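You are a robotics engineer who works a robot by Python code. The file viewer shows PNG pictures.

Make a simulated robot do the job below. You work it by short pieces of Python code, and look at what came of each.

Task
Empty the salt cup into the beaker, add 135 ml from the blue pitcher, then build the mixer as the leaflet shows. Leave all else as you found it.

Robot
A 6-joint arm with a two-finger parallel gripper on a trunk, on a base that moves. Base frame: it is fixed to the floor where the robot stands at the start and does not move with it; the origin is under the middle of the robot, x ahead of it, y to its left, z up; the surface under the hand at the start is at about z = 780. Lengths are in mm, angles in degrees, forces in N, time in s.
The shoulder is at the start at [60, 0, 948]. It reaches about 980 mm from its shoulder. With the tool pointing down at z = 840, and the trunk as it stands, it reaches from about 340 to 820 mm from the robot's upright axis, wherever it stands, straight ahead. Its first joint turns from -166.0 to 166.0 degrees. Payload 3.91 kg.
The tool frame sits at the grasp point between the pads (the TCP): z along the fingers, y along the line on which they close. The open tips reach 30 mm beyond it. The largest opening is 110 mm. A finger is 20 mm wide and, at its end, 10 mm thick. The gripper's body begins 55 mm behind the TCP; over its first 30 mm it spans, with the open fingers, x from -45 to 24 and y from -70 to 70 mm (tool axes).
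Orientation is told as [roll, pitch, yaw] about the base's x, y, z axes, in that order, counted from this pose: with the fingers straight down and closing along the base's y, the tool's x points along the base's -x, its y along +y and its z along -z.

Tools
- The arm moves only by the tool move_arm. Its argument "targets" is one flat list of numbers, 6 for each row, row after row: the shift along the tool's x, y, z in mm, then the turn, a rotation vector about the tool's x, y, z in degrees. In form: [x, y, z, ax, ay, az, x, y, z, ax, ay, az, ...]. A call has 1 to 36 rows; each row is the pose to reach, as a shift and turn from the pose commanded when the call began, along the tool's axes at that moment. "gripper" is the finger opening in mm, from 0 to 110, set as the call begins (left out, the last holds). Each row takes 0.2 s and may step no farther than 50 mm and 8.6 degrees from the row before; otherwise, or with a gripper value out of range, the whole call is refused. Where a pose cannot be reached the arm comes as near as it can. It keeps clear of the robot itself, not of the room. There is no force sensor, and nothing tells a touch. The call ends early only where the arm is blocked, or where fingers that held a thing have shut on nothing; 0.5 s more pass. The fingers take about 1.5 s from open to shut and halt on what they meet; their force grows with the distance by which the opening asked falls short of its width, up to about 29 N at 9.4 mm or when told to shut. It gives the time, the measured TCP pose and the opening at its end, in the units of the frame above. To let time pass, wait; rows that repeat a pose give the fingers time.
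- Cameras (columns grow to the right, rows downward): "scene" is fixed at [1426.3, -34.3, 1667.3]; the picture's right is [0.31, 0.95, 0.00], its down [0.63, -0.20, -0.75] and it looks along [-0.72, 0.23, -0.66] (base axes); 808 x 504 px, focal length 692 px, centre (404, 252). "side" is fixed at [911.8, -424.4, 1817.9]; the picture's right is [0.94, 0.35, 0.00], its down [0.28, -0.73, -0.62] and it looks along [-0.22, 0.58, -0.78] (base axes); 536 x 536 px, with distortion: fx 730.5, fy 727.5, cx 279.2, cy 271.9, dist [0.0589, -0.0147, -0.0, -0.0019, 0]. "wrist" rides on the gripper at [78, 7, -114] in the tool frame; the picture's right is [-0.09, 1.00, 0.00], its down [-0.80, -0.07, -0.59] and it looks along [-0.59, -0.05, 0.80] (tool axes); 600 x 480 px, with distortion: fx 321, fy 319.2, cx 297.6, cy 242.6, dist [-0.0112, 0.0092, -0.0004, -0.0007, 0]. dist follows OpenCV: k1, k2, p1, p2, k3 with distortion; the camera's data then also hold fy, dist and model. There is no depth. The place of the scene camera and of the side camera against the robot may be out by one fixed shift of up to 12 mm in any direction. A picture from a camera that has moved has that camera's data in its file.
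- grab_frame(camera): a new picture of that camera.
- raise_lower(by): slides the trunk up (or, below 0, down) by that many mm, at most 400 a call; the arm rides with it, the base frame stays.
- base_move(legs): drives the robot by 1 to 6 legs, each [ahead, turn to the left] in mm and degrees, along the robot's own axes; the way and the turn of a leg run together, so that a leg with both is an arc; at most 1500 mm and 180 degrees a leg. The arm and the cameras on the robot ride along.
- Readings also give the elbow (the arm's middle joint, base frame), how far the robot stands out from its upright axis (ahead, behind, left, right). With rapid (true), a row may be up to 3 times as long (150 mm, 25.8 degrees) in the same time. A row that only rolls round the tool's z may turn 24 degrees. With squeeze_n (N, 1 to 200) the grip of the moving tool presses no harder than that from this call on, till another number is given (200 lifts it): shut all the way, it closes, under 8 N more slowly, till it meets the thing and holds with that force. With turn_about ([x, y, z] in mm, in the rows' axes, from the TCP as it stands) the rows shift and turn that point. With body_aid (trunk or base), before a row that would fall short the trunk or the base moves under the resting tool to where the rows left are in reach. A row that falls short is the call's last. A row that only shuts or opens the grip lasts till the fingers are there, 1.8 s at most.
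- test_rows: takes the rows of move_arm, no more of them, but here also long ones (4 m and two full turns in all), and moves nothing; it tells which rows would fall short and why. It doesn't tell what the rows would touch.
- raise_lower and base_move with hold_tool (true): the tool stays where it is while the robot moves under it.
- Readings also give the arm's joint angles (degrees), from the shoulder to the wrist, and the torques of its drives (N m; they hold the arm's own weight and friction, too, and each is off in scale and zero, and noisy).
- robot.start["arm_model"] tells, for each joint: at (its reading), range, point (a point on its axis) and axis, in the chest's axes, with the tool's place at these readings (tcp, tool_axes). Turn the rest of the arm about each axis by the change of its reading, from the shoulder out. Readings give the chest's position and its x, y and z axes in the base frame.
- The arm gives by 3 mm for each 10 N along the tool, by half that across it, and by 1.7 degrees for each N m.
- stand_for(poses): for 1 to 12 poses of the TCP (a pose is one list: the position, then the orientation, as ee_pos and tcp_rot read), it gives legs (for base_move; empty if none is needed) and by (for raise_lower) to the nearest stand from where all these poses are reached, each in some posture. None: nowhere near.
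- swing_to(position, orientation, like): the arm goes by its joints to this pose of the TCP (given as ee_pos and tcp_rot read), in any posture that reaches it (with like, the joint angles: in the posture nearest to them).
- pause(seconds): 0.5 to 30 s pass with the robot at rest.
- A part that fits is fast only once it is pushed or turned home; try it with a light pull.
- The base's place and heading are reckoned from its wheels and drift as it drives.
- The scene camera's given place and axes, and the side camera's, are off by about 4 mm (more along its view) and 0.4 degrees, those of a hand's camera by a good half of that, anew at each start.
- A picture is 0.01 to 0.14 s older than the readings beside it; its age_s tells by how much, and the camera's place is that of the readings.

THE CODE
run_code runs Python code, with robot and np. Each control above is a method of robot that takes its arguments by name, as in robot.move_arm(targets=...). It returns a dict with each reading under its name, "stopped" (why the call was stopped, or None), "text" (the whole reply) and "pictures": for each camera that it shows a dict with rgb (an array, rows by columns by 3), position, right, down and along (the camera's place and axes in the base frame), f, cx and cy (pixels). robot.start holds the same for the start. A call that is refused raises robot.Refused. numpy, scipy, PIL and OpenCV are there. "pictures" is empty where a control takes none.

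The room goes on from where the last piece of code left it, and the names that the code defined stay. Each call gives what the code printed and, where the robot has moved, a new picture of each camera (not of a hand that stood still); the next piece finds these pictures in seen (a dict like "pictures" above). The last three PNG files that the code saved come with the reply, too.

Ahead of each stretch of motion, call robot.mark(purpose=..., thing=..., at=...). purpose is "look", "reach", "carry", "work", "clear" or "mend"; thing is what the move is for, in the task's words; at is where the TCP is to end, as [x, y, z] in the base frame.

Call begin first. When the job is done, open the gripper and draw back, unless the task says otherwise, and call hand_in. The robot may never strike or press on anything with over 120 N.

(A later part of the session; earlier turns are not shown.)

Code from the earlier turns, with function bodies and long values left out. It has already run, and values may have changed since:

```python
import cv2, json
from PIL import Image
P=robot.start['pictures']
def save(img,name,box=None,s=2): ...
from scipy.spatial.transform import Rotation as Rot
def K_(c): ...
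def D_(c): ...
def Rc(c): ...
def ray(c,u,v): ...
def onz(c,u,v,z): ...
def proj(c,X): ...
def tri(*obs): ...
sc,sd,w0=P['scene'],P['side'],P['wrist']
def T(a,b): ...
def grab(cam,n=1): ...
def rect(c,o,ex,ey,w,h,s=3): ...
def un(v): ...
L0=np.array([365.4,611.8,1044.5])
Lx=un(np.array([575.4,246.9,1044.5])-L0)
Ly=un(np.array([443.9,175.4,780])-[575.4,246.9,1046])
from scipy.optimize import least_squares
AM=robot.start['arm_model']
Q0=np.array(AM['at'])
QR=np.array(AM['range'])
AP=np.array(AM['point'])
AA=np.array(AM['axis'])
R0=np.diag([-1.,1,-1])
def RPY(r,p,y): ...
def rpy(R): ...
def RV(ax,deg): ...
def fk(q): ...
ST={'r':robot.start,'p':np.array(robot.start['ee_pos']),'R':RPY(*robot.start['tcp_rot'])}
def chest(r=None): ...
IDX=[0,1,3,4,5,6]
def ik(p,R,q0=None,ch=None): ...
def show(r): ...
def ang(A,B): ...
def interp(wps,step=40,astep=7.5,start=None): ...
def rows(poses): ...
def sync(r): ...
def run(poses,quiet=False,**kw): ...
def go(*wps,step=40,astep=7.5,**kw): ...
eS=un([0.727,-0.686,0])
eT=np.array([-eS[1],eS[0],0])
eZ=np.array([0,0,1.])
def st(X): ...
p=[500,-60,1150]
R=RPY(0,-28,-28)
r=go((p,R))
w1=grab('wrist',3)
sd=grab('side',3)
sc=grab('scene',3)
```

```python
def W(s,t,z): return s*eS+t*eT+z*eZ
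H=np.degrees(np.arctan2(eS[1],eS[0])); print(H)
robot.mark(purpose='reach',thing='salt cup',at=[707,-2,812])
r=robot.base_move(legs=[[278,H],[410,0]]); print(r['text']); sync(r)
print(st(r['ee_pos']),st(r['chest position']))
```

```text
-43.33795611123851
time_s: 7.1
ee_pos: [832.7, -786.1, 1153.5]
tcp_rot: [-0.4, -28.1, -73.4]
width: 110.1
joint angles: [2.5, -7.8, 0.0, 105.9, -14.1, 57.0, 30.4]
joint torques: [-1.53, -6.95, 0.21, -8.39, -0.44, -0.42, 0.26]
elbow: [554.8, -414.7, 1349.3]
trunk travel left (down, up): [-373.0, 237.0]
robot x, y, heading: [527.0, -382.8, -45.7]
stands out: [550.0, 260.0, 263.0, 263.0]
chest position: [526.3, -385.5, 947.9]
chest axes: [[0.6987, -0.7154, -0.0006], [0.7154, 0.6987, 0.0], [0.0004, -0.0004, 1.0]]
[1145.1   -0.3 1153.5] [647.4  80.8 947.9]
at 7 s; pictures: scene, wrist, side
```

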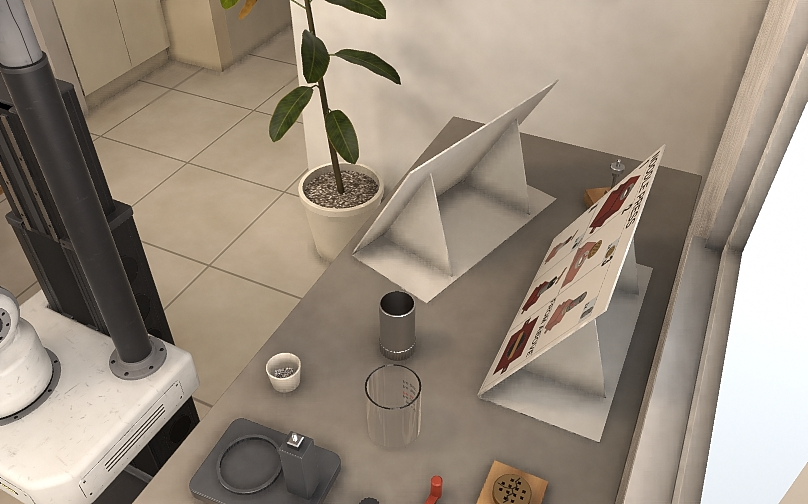

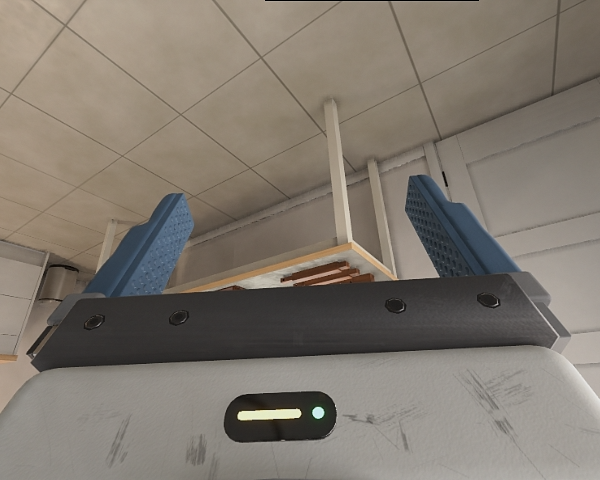

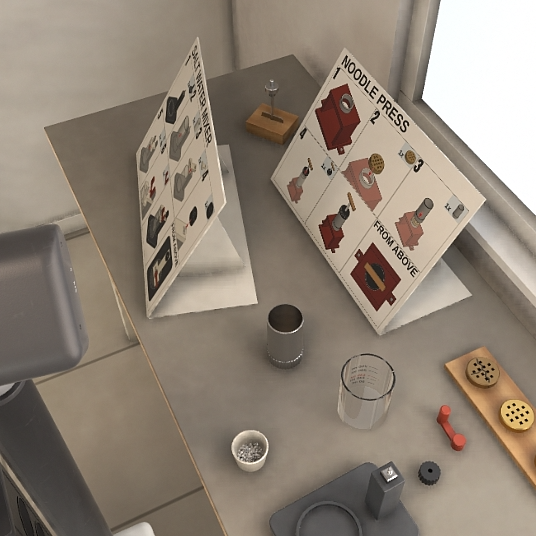

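```python
cp,cR=chest()
for z in (770,790,810):
    X=onz(sc,138,361,z); print(cR.T@(X-cp), onz(sc,289,122,z)-np.array([.5,.9,946.3]))
def TR(b,th,roll=0):
    "tool pointing along table bearing b (from +s), tilted th from straight down; camera behind/under"
    return RPY(0,-th,b+H)@RV([0,0,1],roll) if roll else RPY(0,-th,b+H)
def test(poses):
    try: print(robot.test_rows(targets=rows(poses))['text'])
    except robot.Refused as e: print('refused',e)
mid=(W(850,480,1080),TR(75,10))
for b,th in [(0,55),(30,55),(60,55),(90,60),(115,60),(115,0)]:
    print(b,th,ik(W(515,484,812),TR(b,th),[-110,30,0,110,0,10,0]))
    test([mid,(W(515,484,950),TR(b,th)),(W(515,484,812),TR(b,th))])
```

```text
[ -75.9  147.6 -177.9] [-106.1  154.  -176.3]
[ -65.8  164.1 -157.9] [ -72.   149.8 -156.3]
[ -55.7  180.7 -137.9] [ -37.9  145.6 -136.3]
0 55 (array([-133.9,   43.3,    0. ,  102.2,  141.6,  -80.5,  -25.4]), np.float64(1.6494707789713547e-13))
would fall short: row 2, 3 (row 2: the arm would meet the robot's body; short by 176.0 mm and 43.0 degrees; no clear posture reaches the last pose from here; it does with the base -300.0 mm ahead and 0.0 to the left; with body_aid the robot looks for a place from which the rows are in reach)
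30 55 (array([-138.7,   36.9,    0. ,  117.2,  120.3,  -65.6,  -27.5]), np.float64(1.2264920278381586e-11))
would fall short: row 2, 3 (row 2: the arm would meet the robot's body; short by 168.0 mm and 31.0 degrees; no clear posture reaches the last pose from here; it does with the base -300.0 mm ahead and 0.0 to the left; with body_aid the robot looks for a place from which the rows are in reach)
60 55 (array([-139. ,   30.7,    0. ,  132.6,   88.9,  -52.9,  -20.6]), np.float64(1.0177452304328509e-11))
would fall short: row 2, 3 (row 2: the arm would meet the robot's body; short by 151.0 mm and 22.0 degrees; no clear posture reaches the last pose from here; it does with the base -200.0 mm ahead and 0.0 to the left and the trunk moved by -150.0; with body_aid the robot looks for a place from which the rows are in reach)
90 60 (array([-132.5,   29. ,    0. ,  145.8,   42.3,  -56.1,   -4. ]), np.float64(8.876519203099838e-13))
would fall short: row 2, 3 (row 2: the arm would meet the robot's body; short by 119.0 mm and 19.0 degrees; no clear posture reaches the last pose from here; it does with the base -200.0 mm ahead and 0.0 to the left and the trunk moved by -300.0; with body_aid the robot looks for a place from which the rows are in reach)
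115 60 (array([-117.9,   28.5,    0. ,  147. ,    0.7,  -54.5,   -0.1]), np.float64(18.61576031481306))
would fall short: row 2, 3 (row 2: the arm can't take that pose from this posture; short by 106.0 mm and 21.0 degrees; no clear posture reaches the last pose from here; it does with the base -100.0 mm ahead and 0.0 to the left and the trunk moved by -300.0; it does with the tool turned by [-17.0, 17.0, 18.0] degrees about the base axes; with body_aid the robot looks for a place from which the rows are in reach)
115 0 (array([-117.7,   24.8,    0. ,  119.5,   -0. ,   35.7,    0.4]), np.float64(1.4985184083154768e-13))
would fall short: row 2, 3 (row 2: the arm would meet the robot's body; short by 61.0 mm and 7.0 degrees; no clear posture reaches the last pose from here; it does with the base -100.0 mm ahead and 0.0 to the left; it does with the tool turned by [-14.0, 27.0, 0.0] degrees about the base axes; with body_aid the robot looks for a place from which the rows are in reach)
at 7 s; pictures: scene, wrist, side
```

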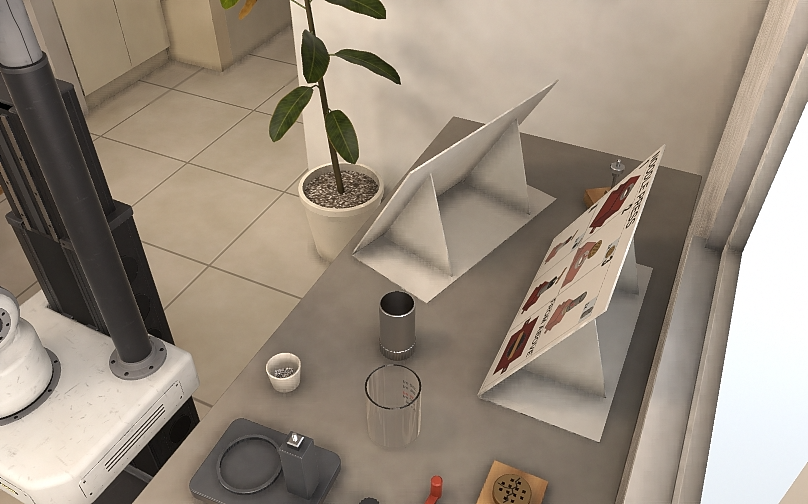

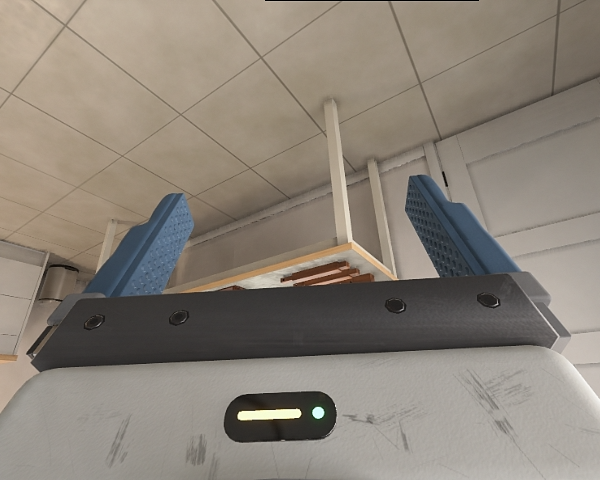

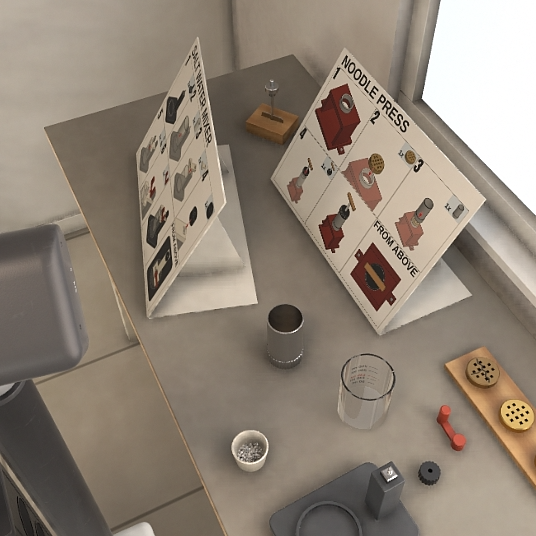

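```python
r=robot.base_move(legs=[[0,80]]); print(r['text']); sync(r)
print(st(r['ee_pos']),st(r['chest position']))
w2=grab('wrist',3); save(w2,'a.png',(100,0,600,300),3)
```

```text
time_s: 11.4
ee_pos: [972.6, -148.9, 1153.9]
tcp_rot: [-0.3, -28.2, 7.9]
width: 110.1
joint angles: [2.5, -7.9, 0.0, 106.0, -14.2, 56.9, 30.4]
joint torques: [-1.69, -7.57, 0.96, -8.24, -0.45, -0.47, 0.29]
elbow: [568.9, -364.2, 1346.7]
trunk travel left (down, up): [-373.0, 237.0]
robot x, y, heading: [530.5, -386.5, 35.5]
stands out: [549.0, 260.0, 263.0, 263.0]
chest position: [531.4, -390.6, 948.7]
chest axes: [[0.8134, 0.5817, 0.0001], [-0.5817, 0.8134, -0.0001], [-0.0002, 0.0001, 1.0]]
[ 809.6  559.2 1153.9] [654.6  80.6 948.7]
at 11 s; pictures: scene, wrist, side, a.png
```

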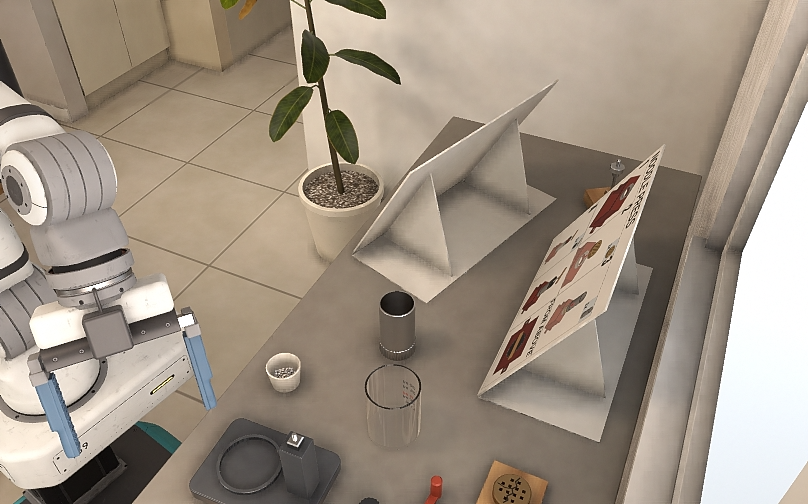

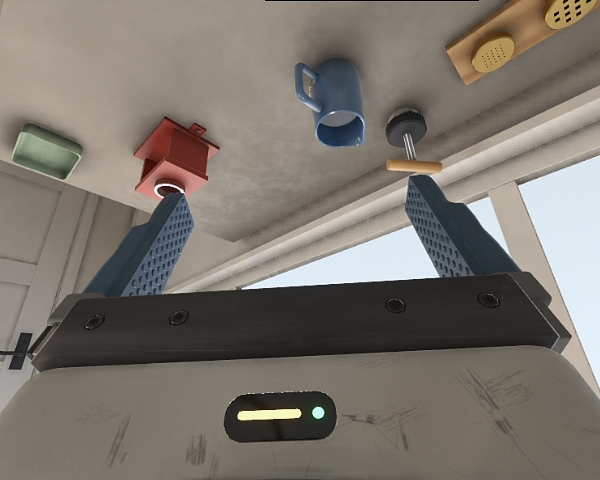

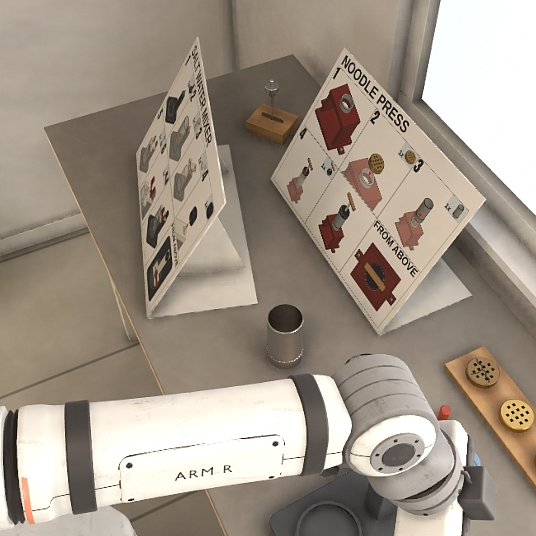

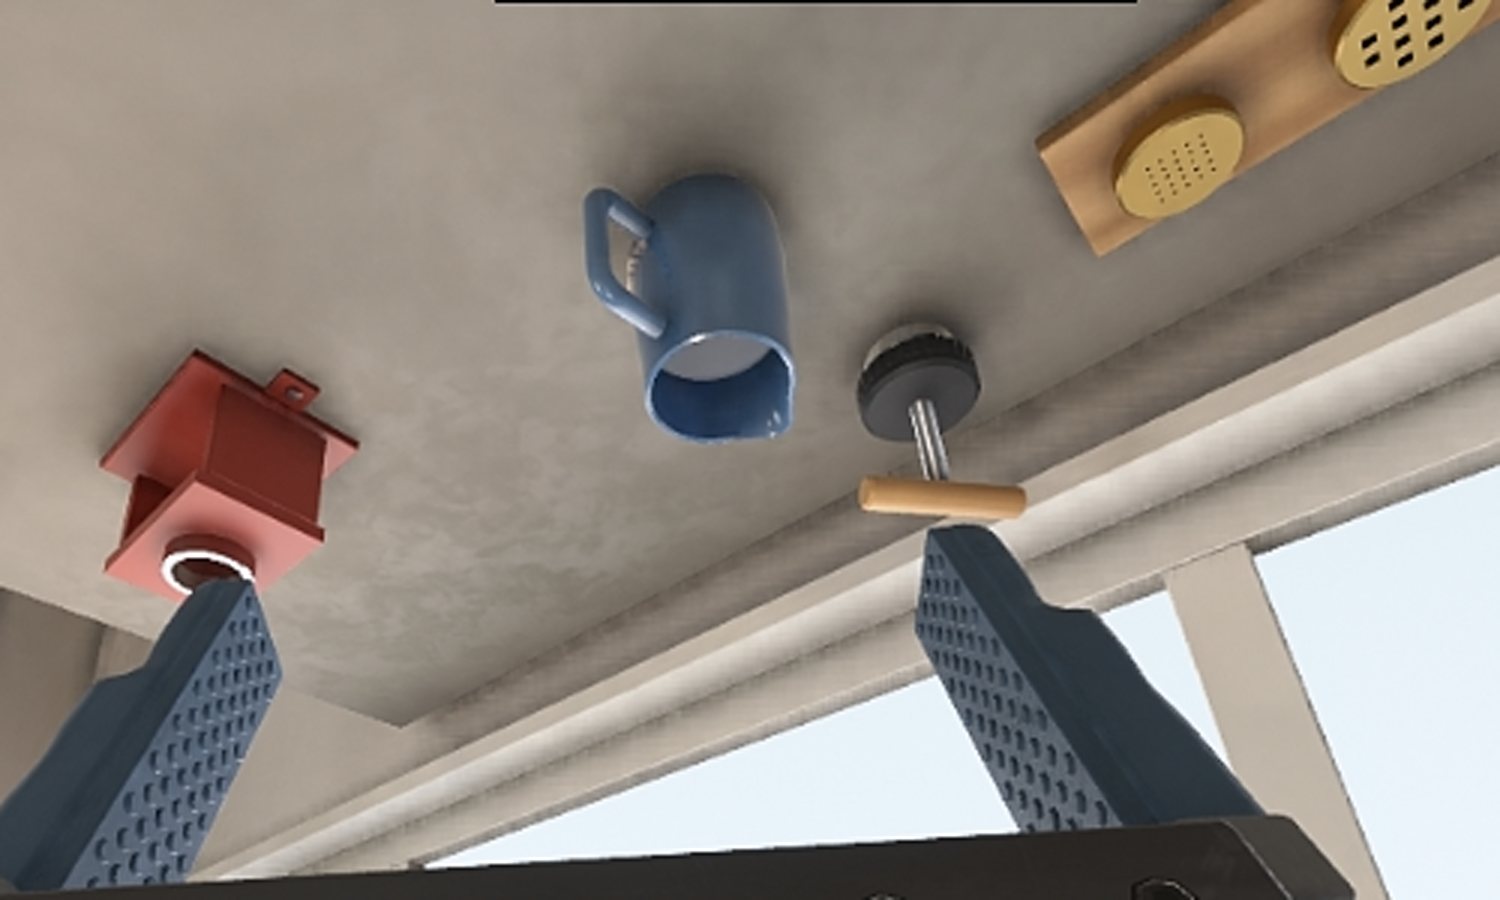

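```python
p=W(600,520,1060);R=TR(35,8)
print(ik(p,R))
r=go((p,R))
w3=grab('wrist',3); save(w3,'a.png',(100,0,600,300),3)
```

```text
(array([-24.9,  -3.5,   0. , 112.9,  -8. ,  67.9,  71.7]), np.float64(3.9456768782693365e-12))
t 13.5 pos [798.1, -35.5, 1056.8] rot [0.1, -8.1, -8.4] w 110.1 stop None 
 q [-24.1, -3.3, 0.0, 113.1, -8.2, 67.4, 71.1] tq [-1.06, -8.11, 0.43, -8.28, -0.24, 0.05, 0.23]
at 14 s; pictures: scene, wrist, side, a.png
```

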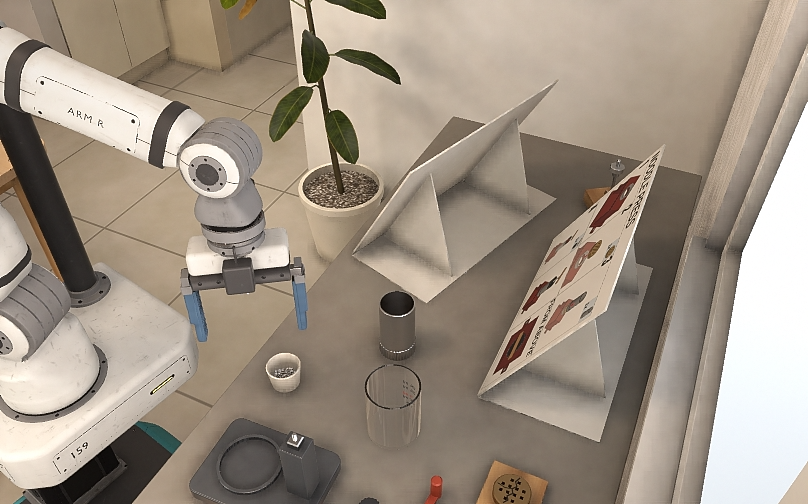

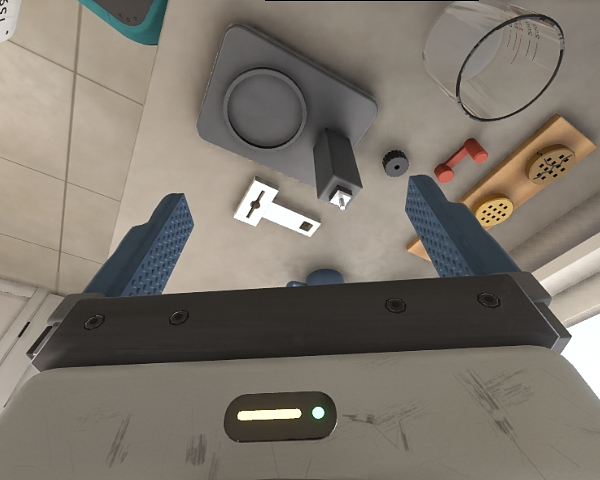

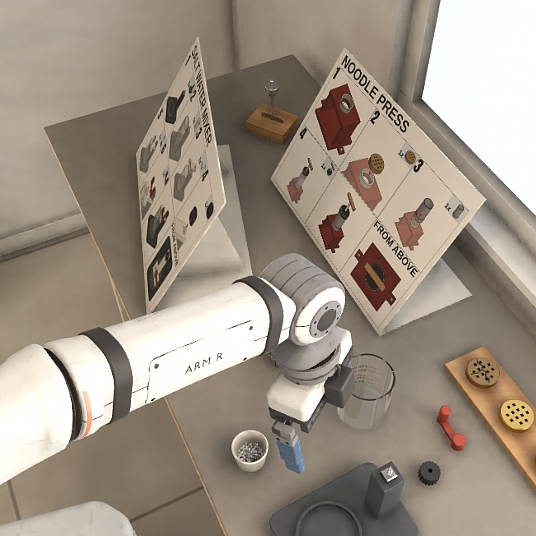

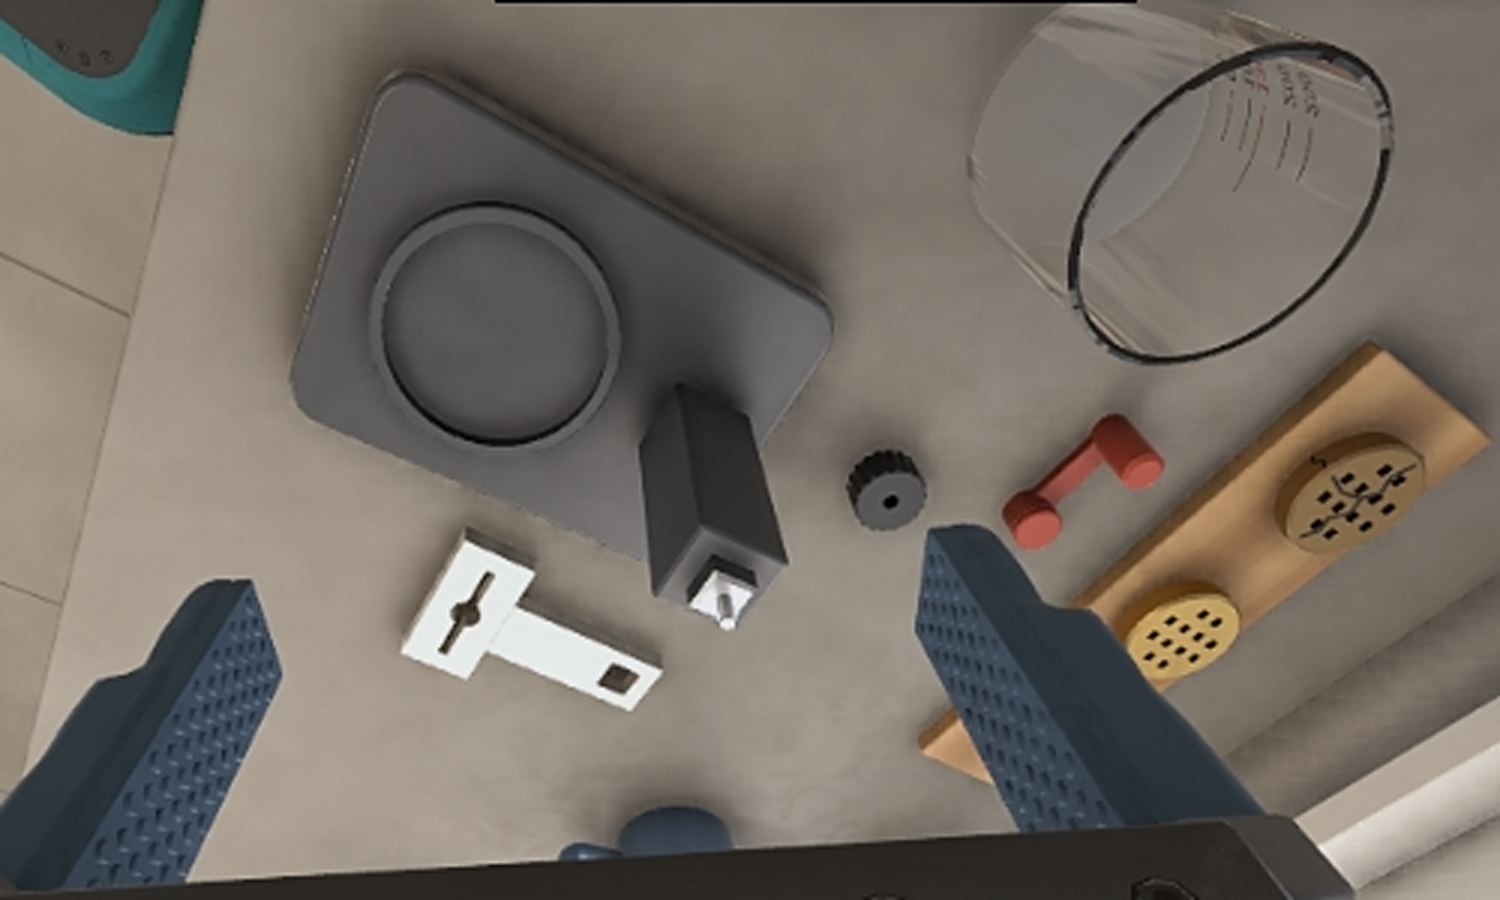

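```python
def px(pts,box,s): return (np.array(pts,float)+.5)/s-.5+np.array(box[:2])
def circ(c,r,n=72,a0=0,a1=360):
    a=np.radians(np.linspace(a0,a1,n)); return np.array(c)+r*(np.cos(a)[:,None]*eS+np.sin(a)[:,None]*eT)
def over(c,lines,box,s,name=None,gain=1.0):
    img=np.clip(c['rgb'][box[1]:box[3],box[0]:box[2]].astype(float)*gain,0,255).astype(np.uint8)
    im=cv2.resize(np.ascontiguousarray(img),None,fx=s,fy=s,interpolation=cv2.INTER_CUBIC)
    cols=[(0,255,0),(255,0,255),(0,255,255),(255,255,0),(255,128,0),(0,128,255)]
    for i,L in enumerate(lines):
        p=(np.atleast_2d(proj(c,L))-box[:2]+.5)*s-.5
        if len(p)==1: cv2.drawMarker(im,tuple(int(x) for x in p[0].round()),cols[i%6],cv2.MARKER_CROSS,12,1)
        else: cv2.polylines(im,[(p*16).round().astype(np.int32)],False,cols[i%6],1,cv2.LINE_AA,4)
    if name: Image.fromarray(im).save(name)
    return im
def hcat(ims,name):
    h=max(i.shape[0] for i in ims); Image.fromarray(np.hstack([np.pad(i,((0,h-i.shape[0]),(0,4),(0,0))) for i in ims])).save(name)
def fitc(obs,x0,fix={}):
    "obs: [(cam,pts)], x=(s,t,z,r)"
    def f(x):
        x=x.copy()
        for k,v in fix.items(): x[k]=v
        return np.array([np.linalg.norm(onz(c,u,v,x[2])-W(*x[:3]))-x[3] for c,ps in obs for u,v in ps])
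    s=least_squares(f,np.array(x0,float)); x=s.x
    for k,v in fix.items(): x[k]=v
    return x,round(float(np.std(s.fun)),2)
sd0,sc0=sd,sc
b_sd=px([(735,121),(875,245),(752,349),(609,232),(835,160),(650,310),(840,318),(640,155)],(220,330),5)
b_sc=px([(785,730),(842,772),(787,816),(731,775)],(0,0),2)
b_w1=px([(1250,306),(1309,350),(1200,462),(1075,501),(1024,460),(1130,346)],(260,0),4)
b_w3=px([(1300,47),(1387,135),(1300,308),(1160,359),(1073,270),(1150,125)],(100,0),3)
print('beaker old',fitc([(sd0,b_sd),(sc0,b_sc),(w1,b_w1)],[517,676,879,42]))
print('beaker fixed',fitc([(sd0,b_sd),(sc0,b_sc)],[517,676,879,42]))
for z in (875,879): print('beaker w1',fitc([(w1,b_w1)],[517,676,879,42],{2:z}),'w3',fitc([(w3,b_w3)],[517,676,879,42],{2:z}))
s_sd=px([(152,502),(241,585),(150,668),(60,587)],(220,330),5)
s_sc=px([(567,706),(602,731),(567,758),(532,733)],(0,0),2)
s_w1=px([(620,114),(683,165),(640,247),(565,273),(511,220),(545,146)],(260,0),4)
print('salt old',fitc([(sd0,s_sd),(sc0,s_sc),(w1,s_w1)],[515,484,821,25]))
print('salt fixed',fitc([(sd0,s_sd),(sc0,s_sc)],[515,484,821,25]))
for n,a,b,c in [('knob',(1050,704),(880,542),(891,502)),('handle',(1128,400),(1146,465),(1142,470)),('hub',(1196,549),(1037,516),(1037,527)),('stud',(853,697),(751,771),(727,623)),('board',(1124,171),None,(1371,342))]:
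    if b:
        X,e=tri((sd0,*px(a,(220,330),5)),(w1,*px(b,(260,0),4)))
    else: X,e=onz(sd0,*px(a,(220,330),5),792),0
    print(n,st(X),e,st(onz(w3,*px(c,(100,0),3),X[2])))
```

```text
beaker old (array([516.3, 676.1, 877.9,  38.8]), 0.96)
beaker fixed (array([517.9, 675.8, 880.5,  38.6]), 0.9)
beaker w1 (array([517.9, 679.3, 875. ,  39.1]), 0.31) w3 (array([510. , 670.4, 875. ,  39. ]), 0.77)
beaker w1 (array([515.2, 674.5, 879. ,  38.6]), 0.3) w3 (array([510.2, 667.6, 879. ,  38.5]), 0.76)
salt old (array([513.6, 482. , 817.6,  26.7]), 1.32)
salt fixed (array([516.1, 483.5, 821.9,  26.4]), 1.08)
knob [655.8 707.9 795.8] [0.5, 0.5] [649.3 699.4 795.8]
handle [587.9 779.  808.1] [0.4, 0.4] [582.9 771.  808.1]
hub [633.3 775.3 792.2] [1.4, 1.4] [627.9 767.4 792.2]
stud [669.5 614.7 922.8] [0.7, 0.7] [663.4 605.6 922.8]
board [512.  832.8 792. ] 0 [504.7 815.7 792. ]
at 14 s; pictures: none, as the robot has not moved
```

```python
def boxpts(lo,hi,d=10):
    g=[np.linspace(a,b,max(2,int(np.ceil((b-a)/d))+1)) for a,b in zip(lo,hi)]
    return np.stack(np.meshgrid(*g),-1).reshape(-1,3)
BODY=np.vstack([boxpts([-24,-72,-85],[24,72,-55]),boxpts([-45,-20,-100],[-20,20,-55]),boxpts([-30,-52,-115],[30,52,-70]),boxpts([62,-12,-145],[104,26,-105]),boxpts([30,-8,-150],[70,22,-125])])
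def handpts(w): return np.vstack([boxpts([-10,w/2,-55],[10,w/2+14,10],7),boxpts([-10,-w/2-14,-55],[10,-w/2,10],7),boxpts([-10,w/2,10],[10,w/2+10,30],7),boxpts([-10,-w/2-10,10],[10,-w/2,30],7)])
def dcyl(s,t,r,zt):
    def f(X):
        a=np.hypot(X[:,0]-s,X[:,1]-t)-r; b=X[:,2]-zt
        return np.hypot(np.maximum(a,0),np.maximum(b,0))+np.minimum(np.maximum(a,b),0)
    return f
def dbox(lo,hi):
    def f(X):
        q=np.maximum(np.array(lo)-X,X-np.array(hi)); return np.linalg.norm(np.maximum(q,0),axis=1)+np.minimum(q.max(1),0)
    return f
from scipy.spatial import cKDTree
def dleaf(bl,back,top,topfar,off=(-6,-8,0)):
    bl,back,top,topfar=[st(x)+off for x in (bl,back,top,topfar)]; e=topfar-top
    pts=np.array([bl+(top-bl)*a+e*b for a in np.linspace(0,1,30) for b in np.linspace(0,1,40)]); t=cKDTree(pts)
    return lambda X:t.query(X)[0]
OB={'table':dbox([-380,393,740],[1490,1000,780]),'tube':dcyl(367,603,30,885),'beaker':dcyl(510,668,41,879),'post':dbox([645,588,780],[682,624,925]),'plate':dbox([598,470,780],[730,635,803]),
 'pitcher':dcyl(935,765,45,915),'plunger':dcyl(875,915,45,890),'board':dbox([505,815,780],[770,900,812]),'crank':dbox([570,755,780],[640,782,816]),'knob':dcyl(649,699,15,800),
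 'leaf1':dleaf([443.9,175.4,780],[611,268,780],[575.4,246.9,1047],[365.4,611.8,1047]),'leaf2':dleaf([827.8,278.8,780],[958,418,780],[930.4,388.8,1043],[624.1,675.4,1043])}
def armpts(q,ch=None):
    cp,cR=ch or chest(); _,_,J=fk(q); J=J@cR.T+cp; tc=cR@fk(q)[0]+cp; z=un(tc-J[5])
    C=[J[1]+(J[3]-J[1])*a for a in np.linspace(0,1,10)]+[J[4]+(J[5]-J[4])*a for a in np.linspace(-.5,1,12)]+[J[5]]+[J[5]+z*a for a in (40,60,80)]
    return np.array(C),np.array([60]*10+[48]*12+[56]+[40]*3)
def check(poses,w,skip=(),q=None,held=None,every=0):
    q=np.array(ST['r']['joint angles']) if q is None else q; res={};Qs=[];emax=0
    for i,(p,R) in enumerate(poses):
        q,e=ik(p,R,q);Qs.append(q);emax=max(e,emax)
        C,rad=armpts(q); parts={'arm':(st(C),rad),'body':(st(BODY@R.T+p),0),'fing':(st(handpts(w)@R.T+p),0)}
        if held is not None: parts['held']=(st(held@R.T+p),0)
        for n,f in OB.items():
            if n in skip: continue
            for pn,(X,rd) in parts.items():
                d=(f(X)-rd).min()
                if d<res.get((n,pn),(35,))[0]: res[(n,pn)]=(round(float(d),1),i)
        if every and i%every==0: print(i,st(p),q,round(e,1))
    Qs=np.array(Qs); print('n',len(poses),'ikerr',round(emax,1),'qmin',Qs.min(0),'qmax',Qs.max(0),'maxstep',np.abs(np.diff(Qs,axis=0)).max(0) if len(Qs)>1 else 0); print(res); return q
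def bdir(b): return np.cos(np.radians(b))*eS+np.sin(np.radians(b))*eT
BK=np.array([510.,668,879]); SALT=np.array([508.5,474,820])
def saltpose(b,tilt,lip,th0=55,above=10):
    # lip: world point of the cup's pouring lip
    Rg=TR(b,th0); l=Rg.T@(bdir(b)*27+eZ*above); R=TR(b,th0-tilt); return lip-R@l,R
for b in (15,25,35):
    g=W(*SALT[:2],810);Rg=TR(b,55)
    wp=[(g-Rg[:,2]*95,Rg),(g,Rg),(g+eZ*110,Rg)]+[saltpose(b,t,W(*BK)+bdir(b)*o+eZ*h) for t,o,h in [(30,-14,42),(60,-14,28),(90,-12,16),(115,-10,14),(135,-8,14)]]
    print(b); check(interp(wp),54)
```

```text
15
n 33 ikerr 0.0 qmin [-66.6  -2.6   0.   91.5 -47.8  58.8  39.1] qmax [ -6.9  44.9   0.  123.3  69.   94.9 160.2] maxstep [ 7.4  7.8  0.   7.1  8.8  4.9 14.8]
{('table', 'body'): (5.0, 9), ('table', 'fing'): (4.6, 9), ('beaker', 'fing'): (12.6, 24), ('beaker', 'body'): (25.6, 32), ('post', 'body'): (25.4, 31)}
25
n 33 ikerr 0.0 qmin [-69.8  -3.3   0.   85.7 -55.5  58.4  40.4] qmax [ -8.2  48.5   0.  127.9  62.9 102.  160.6] maxstep [ 7.6  7.8  0.   7.1  8.8  4.7 14.1]
{('table', 'body'): (5.0, 9), ('table', 'fing'): (4.6, 9), ('beaker', 'fing'): (12.6, 24), ('beaker', 'body'): (25.6, 32), ('post', 'body'): (27.6, 32)}
35
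n 33 ikerr 0.0 qmin [-72.7  -3.9   0.   77.9 -64.2  55.3  41. ] qmax [-10.   52.2   0.  132.6  57.5 109.4 162. ] maxstep [ 7.7  7.8  0.   7.2  9.3  5.  14. ]
{('table', 'body'): (5.0, 9), ('table', 'fing'): (4.6, 9), ('beaker', 'fing'): (12.6, 24), ('beaker', 'body'): (25.6, 32)}
at 14 s; pictures: none, as the robot has not moved
```

```python
b=25;g=W(*SALT[:2],811);Rg=TR(b,50)
ps=interp([(g-Rg[:,2]*90,Rg)]); check(ps,85)
robot.mark(purpose='reach',thing='salt cup',at=list(g))
r=run(ps,gripper=85)
w4=grab('wrist',3)
over(w4,[circ(W(*SALT),26.5),circ(W(*SALT[:2],780),21)],(160,60,440,300),5,'a.png');
```

```text
n 7 ikerr 0.0 qmin [-67.7  -3.3   0.  117.7 -43.7  60.7  83.7] qmax [-31.8  25.4   0.  126.  -15.4  70.6 151.4] maxstep [ 7.   7.1  0.   3.8  7.6  3.7 13.3]
{}
t 15.4 pos [630.2, 18.2, 872.6] rot [0.4, -50.2, -18.7] w 84.9 stop None 
 q [-67.7, 25.0, 0.0, 122.5, -43.9, 71.3, 151.3] tq [-1.16, -14.54, 0.8, -4.24, -0.39, 0.81, 0.22]
at 15 s; pictures: scene, wrist, side, a.png
```

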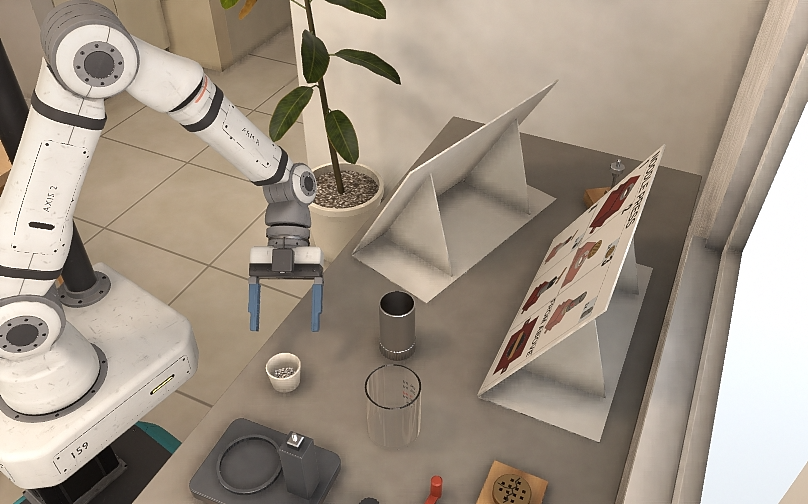

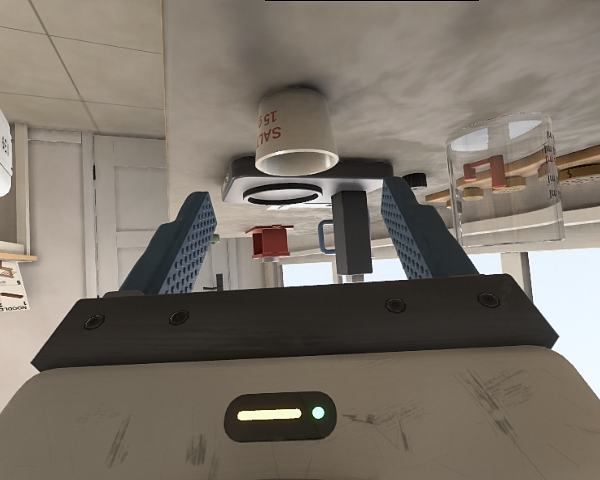

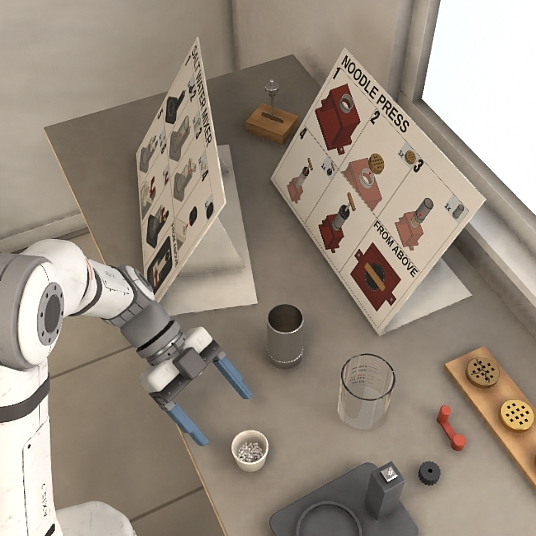

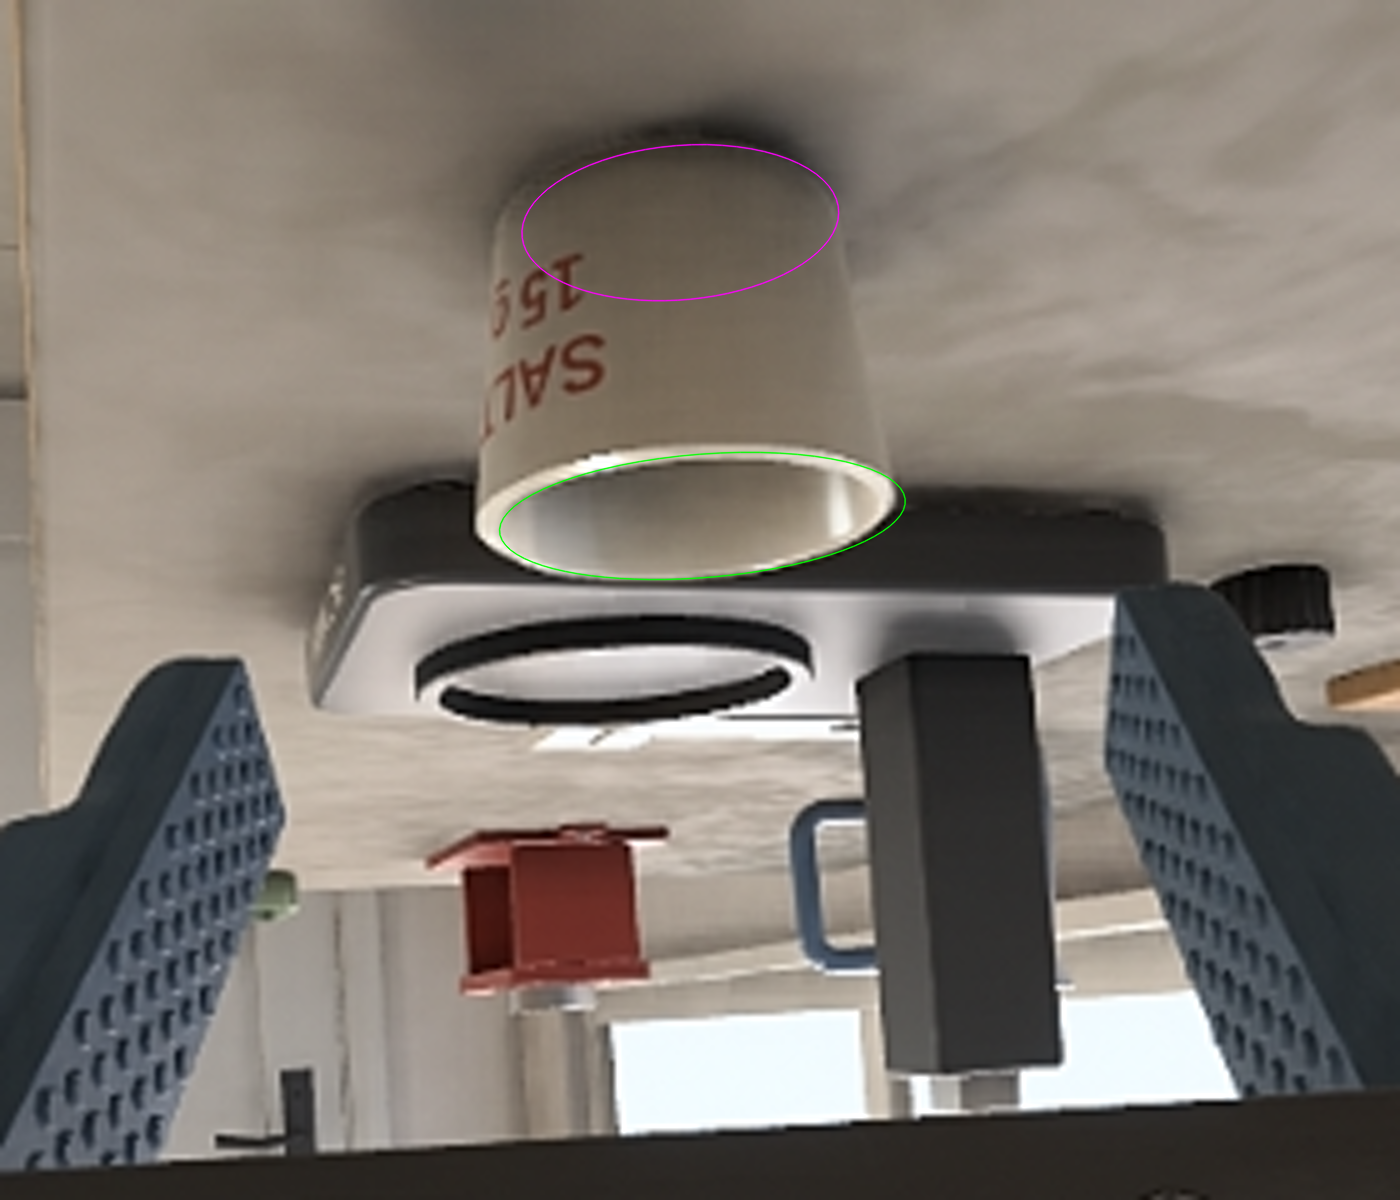

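```python
def meas(r=None):
    r=r or ST['r']; return np.array(r['ee_pos'],float),RPY(*r['tcp_rot'])
pm,Rm=meas(); w4['tool']=(pm,Rm)
CT=Rm.T@(w4['position']-pm); CR=Rc(w4)@Rm; print(CT); print(np.round(CR,4).tolist())
def toolof(c):
    R=Rc(c).T@CR; u,s,v=np.linalg.svd(R); R=u@v; return c['position']-R@CT,R
def tl(c,pts):
    p,R=toolof(c); return np.array(pts,float)@R.T+p
def fing(c,w): return [tl(c,[[10,s*w/2,-55],[10,s*w/2,30],[-10,s*w/2,30],[-10,s*w/2,-55]]) for s in (-1,1)]
over(w4,fing(w4,84.9),(160,160,440,310),5,'a.png',1.5)
over(w4,[circ(W(*BK),40),circ(W(*BK[:2],780),40)],(420,90,600,270),6,'b.png')
over(w0,fing(w0,110.1),(140,160,460,310),5,'c.png',1.5);
```

```text
[  80.1    4.6 -113.6]
[[-0.0871, 0.9962, -0.0006], [-0.8005, -0.0704, -0.5953], [-0.5931, -0.0514, 0.8035]]
at 15 s; pictures: a.png, b.png, c.png
```

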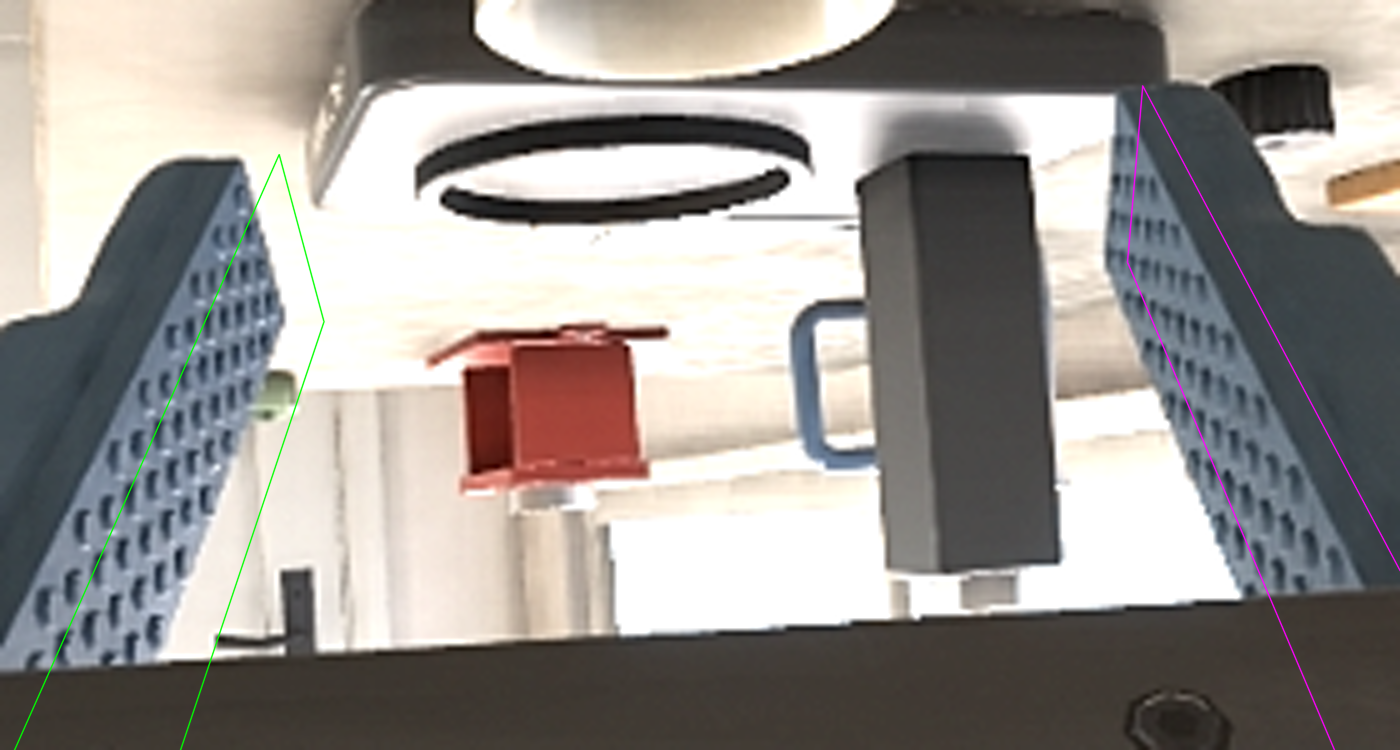

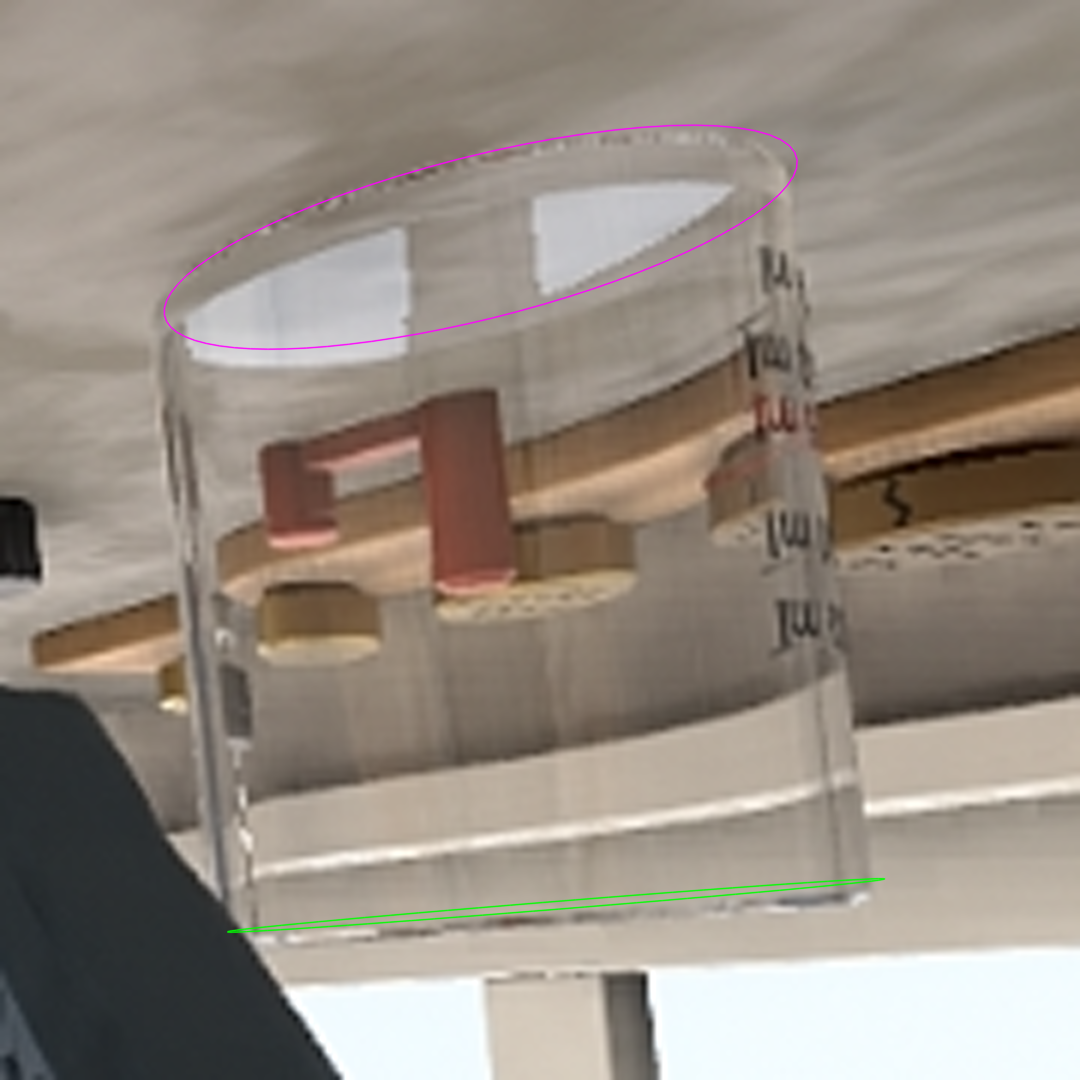

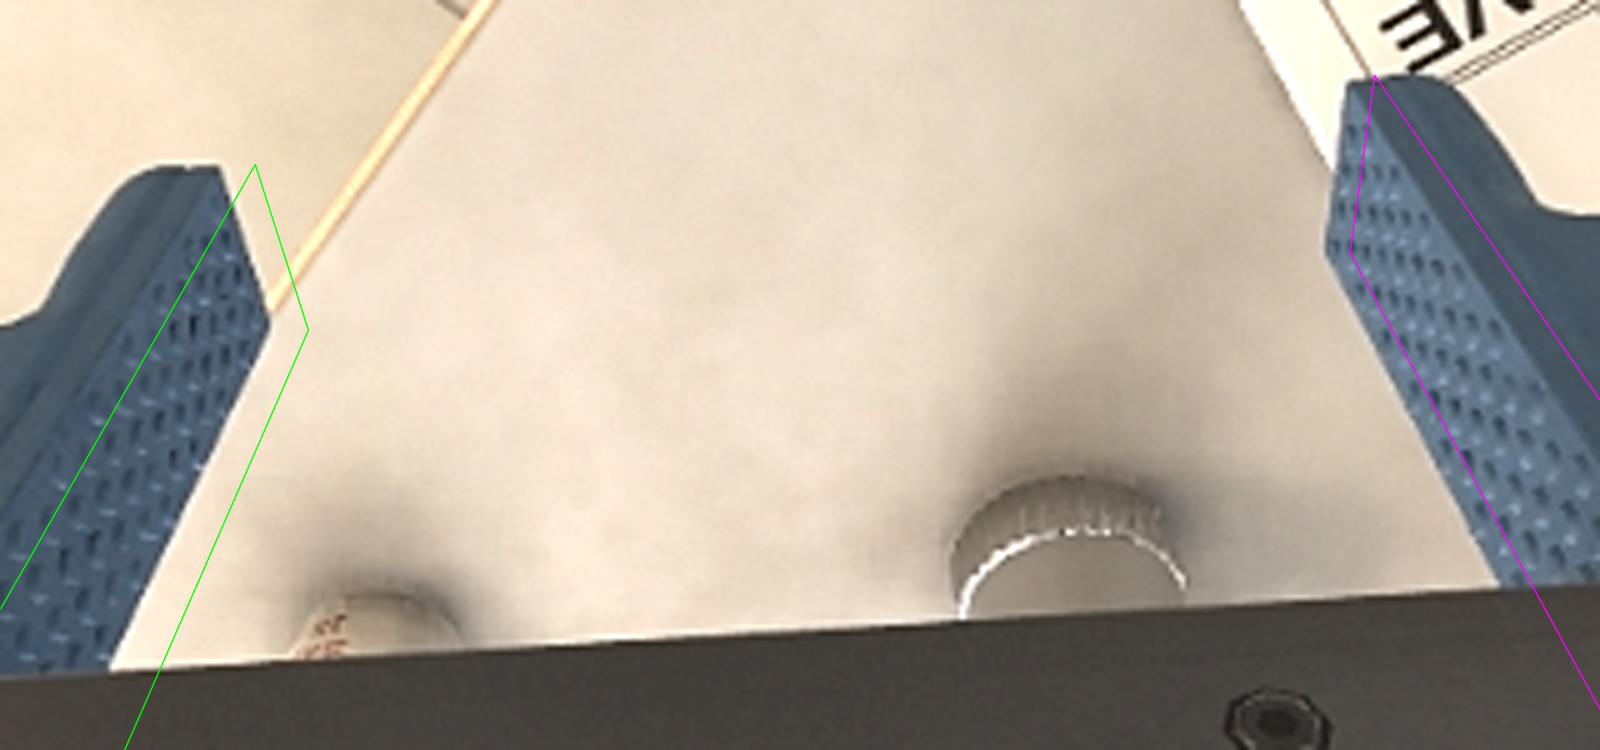

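```python
r=robot.grab_frame(camera='wrist'); print({k:v for k,v in r.items() if k!='pictures'}); print(r['pictures']['wrist']['position'],w4['position'],seen['wrist']['position'])
r=robot.pause(seconds=0.5); show(r); ST['r']=r; print(ST['p'],rpy(ST['R']))
w4=grab('wrist',3)
pm,Rm=meas(); print(Rm.T@(w4['position']-pm), np.round(Rc(w4)@Rm,4).tolist())
cp,cR=chest(); print(cR@fk(r['joint angles'])[0]+cp)
pm,Rm=meas(robot.start); print(Rm.T@(w0['position']-pm), np.round(Rc(w0)@Rm,4).tolist())
```

```text
{'stopped': None, 'text': 'taken', 'taken': ''}
[500.2  66.2 883.8] [500.2  66.2 883.8] [500.2  66.2 883.8]
t 15.9 pos [630.3, 18.2, 872.8] rot [0.2, -50.2, -18.4] w 84.9 stop None 
 q [-67.6, 24.8, 0.0, 122.5, -43.8, 71.1, 151.1] tq [-1.83, -15.04, 0.39, -4.9, -0.52, 0.77, 0.22]
[629.7  17.5 868.9] [  0.  -50.  -18.3]
[  80.3    5.  -114.9] [[-0.09, 0.996, 0.0008], [-0.801, -0.072, -0.5944], [-0.5918, -0.0541, 0.8042]]
[630.6  17.7 873.7]
[  77.3    6.4 -112.2] [[-0.0854, 0.9963, 0.0028], [-0.8005, -0.067, -0.5956], [-0.5932, -0.053, 0.8033]]
at 16 s; pictures: scene, wrist, side
```

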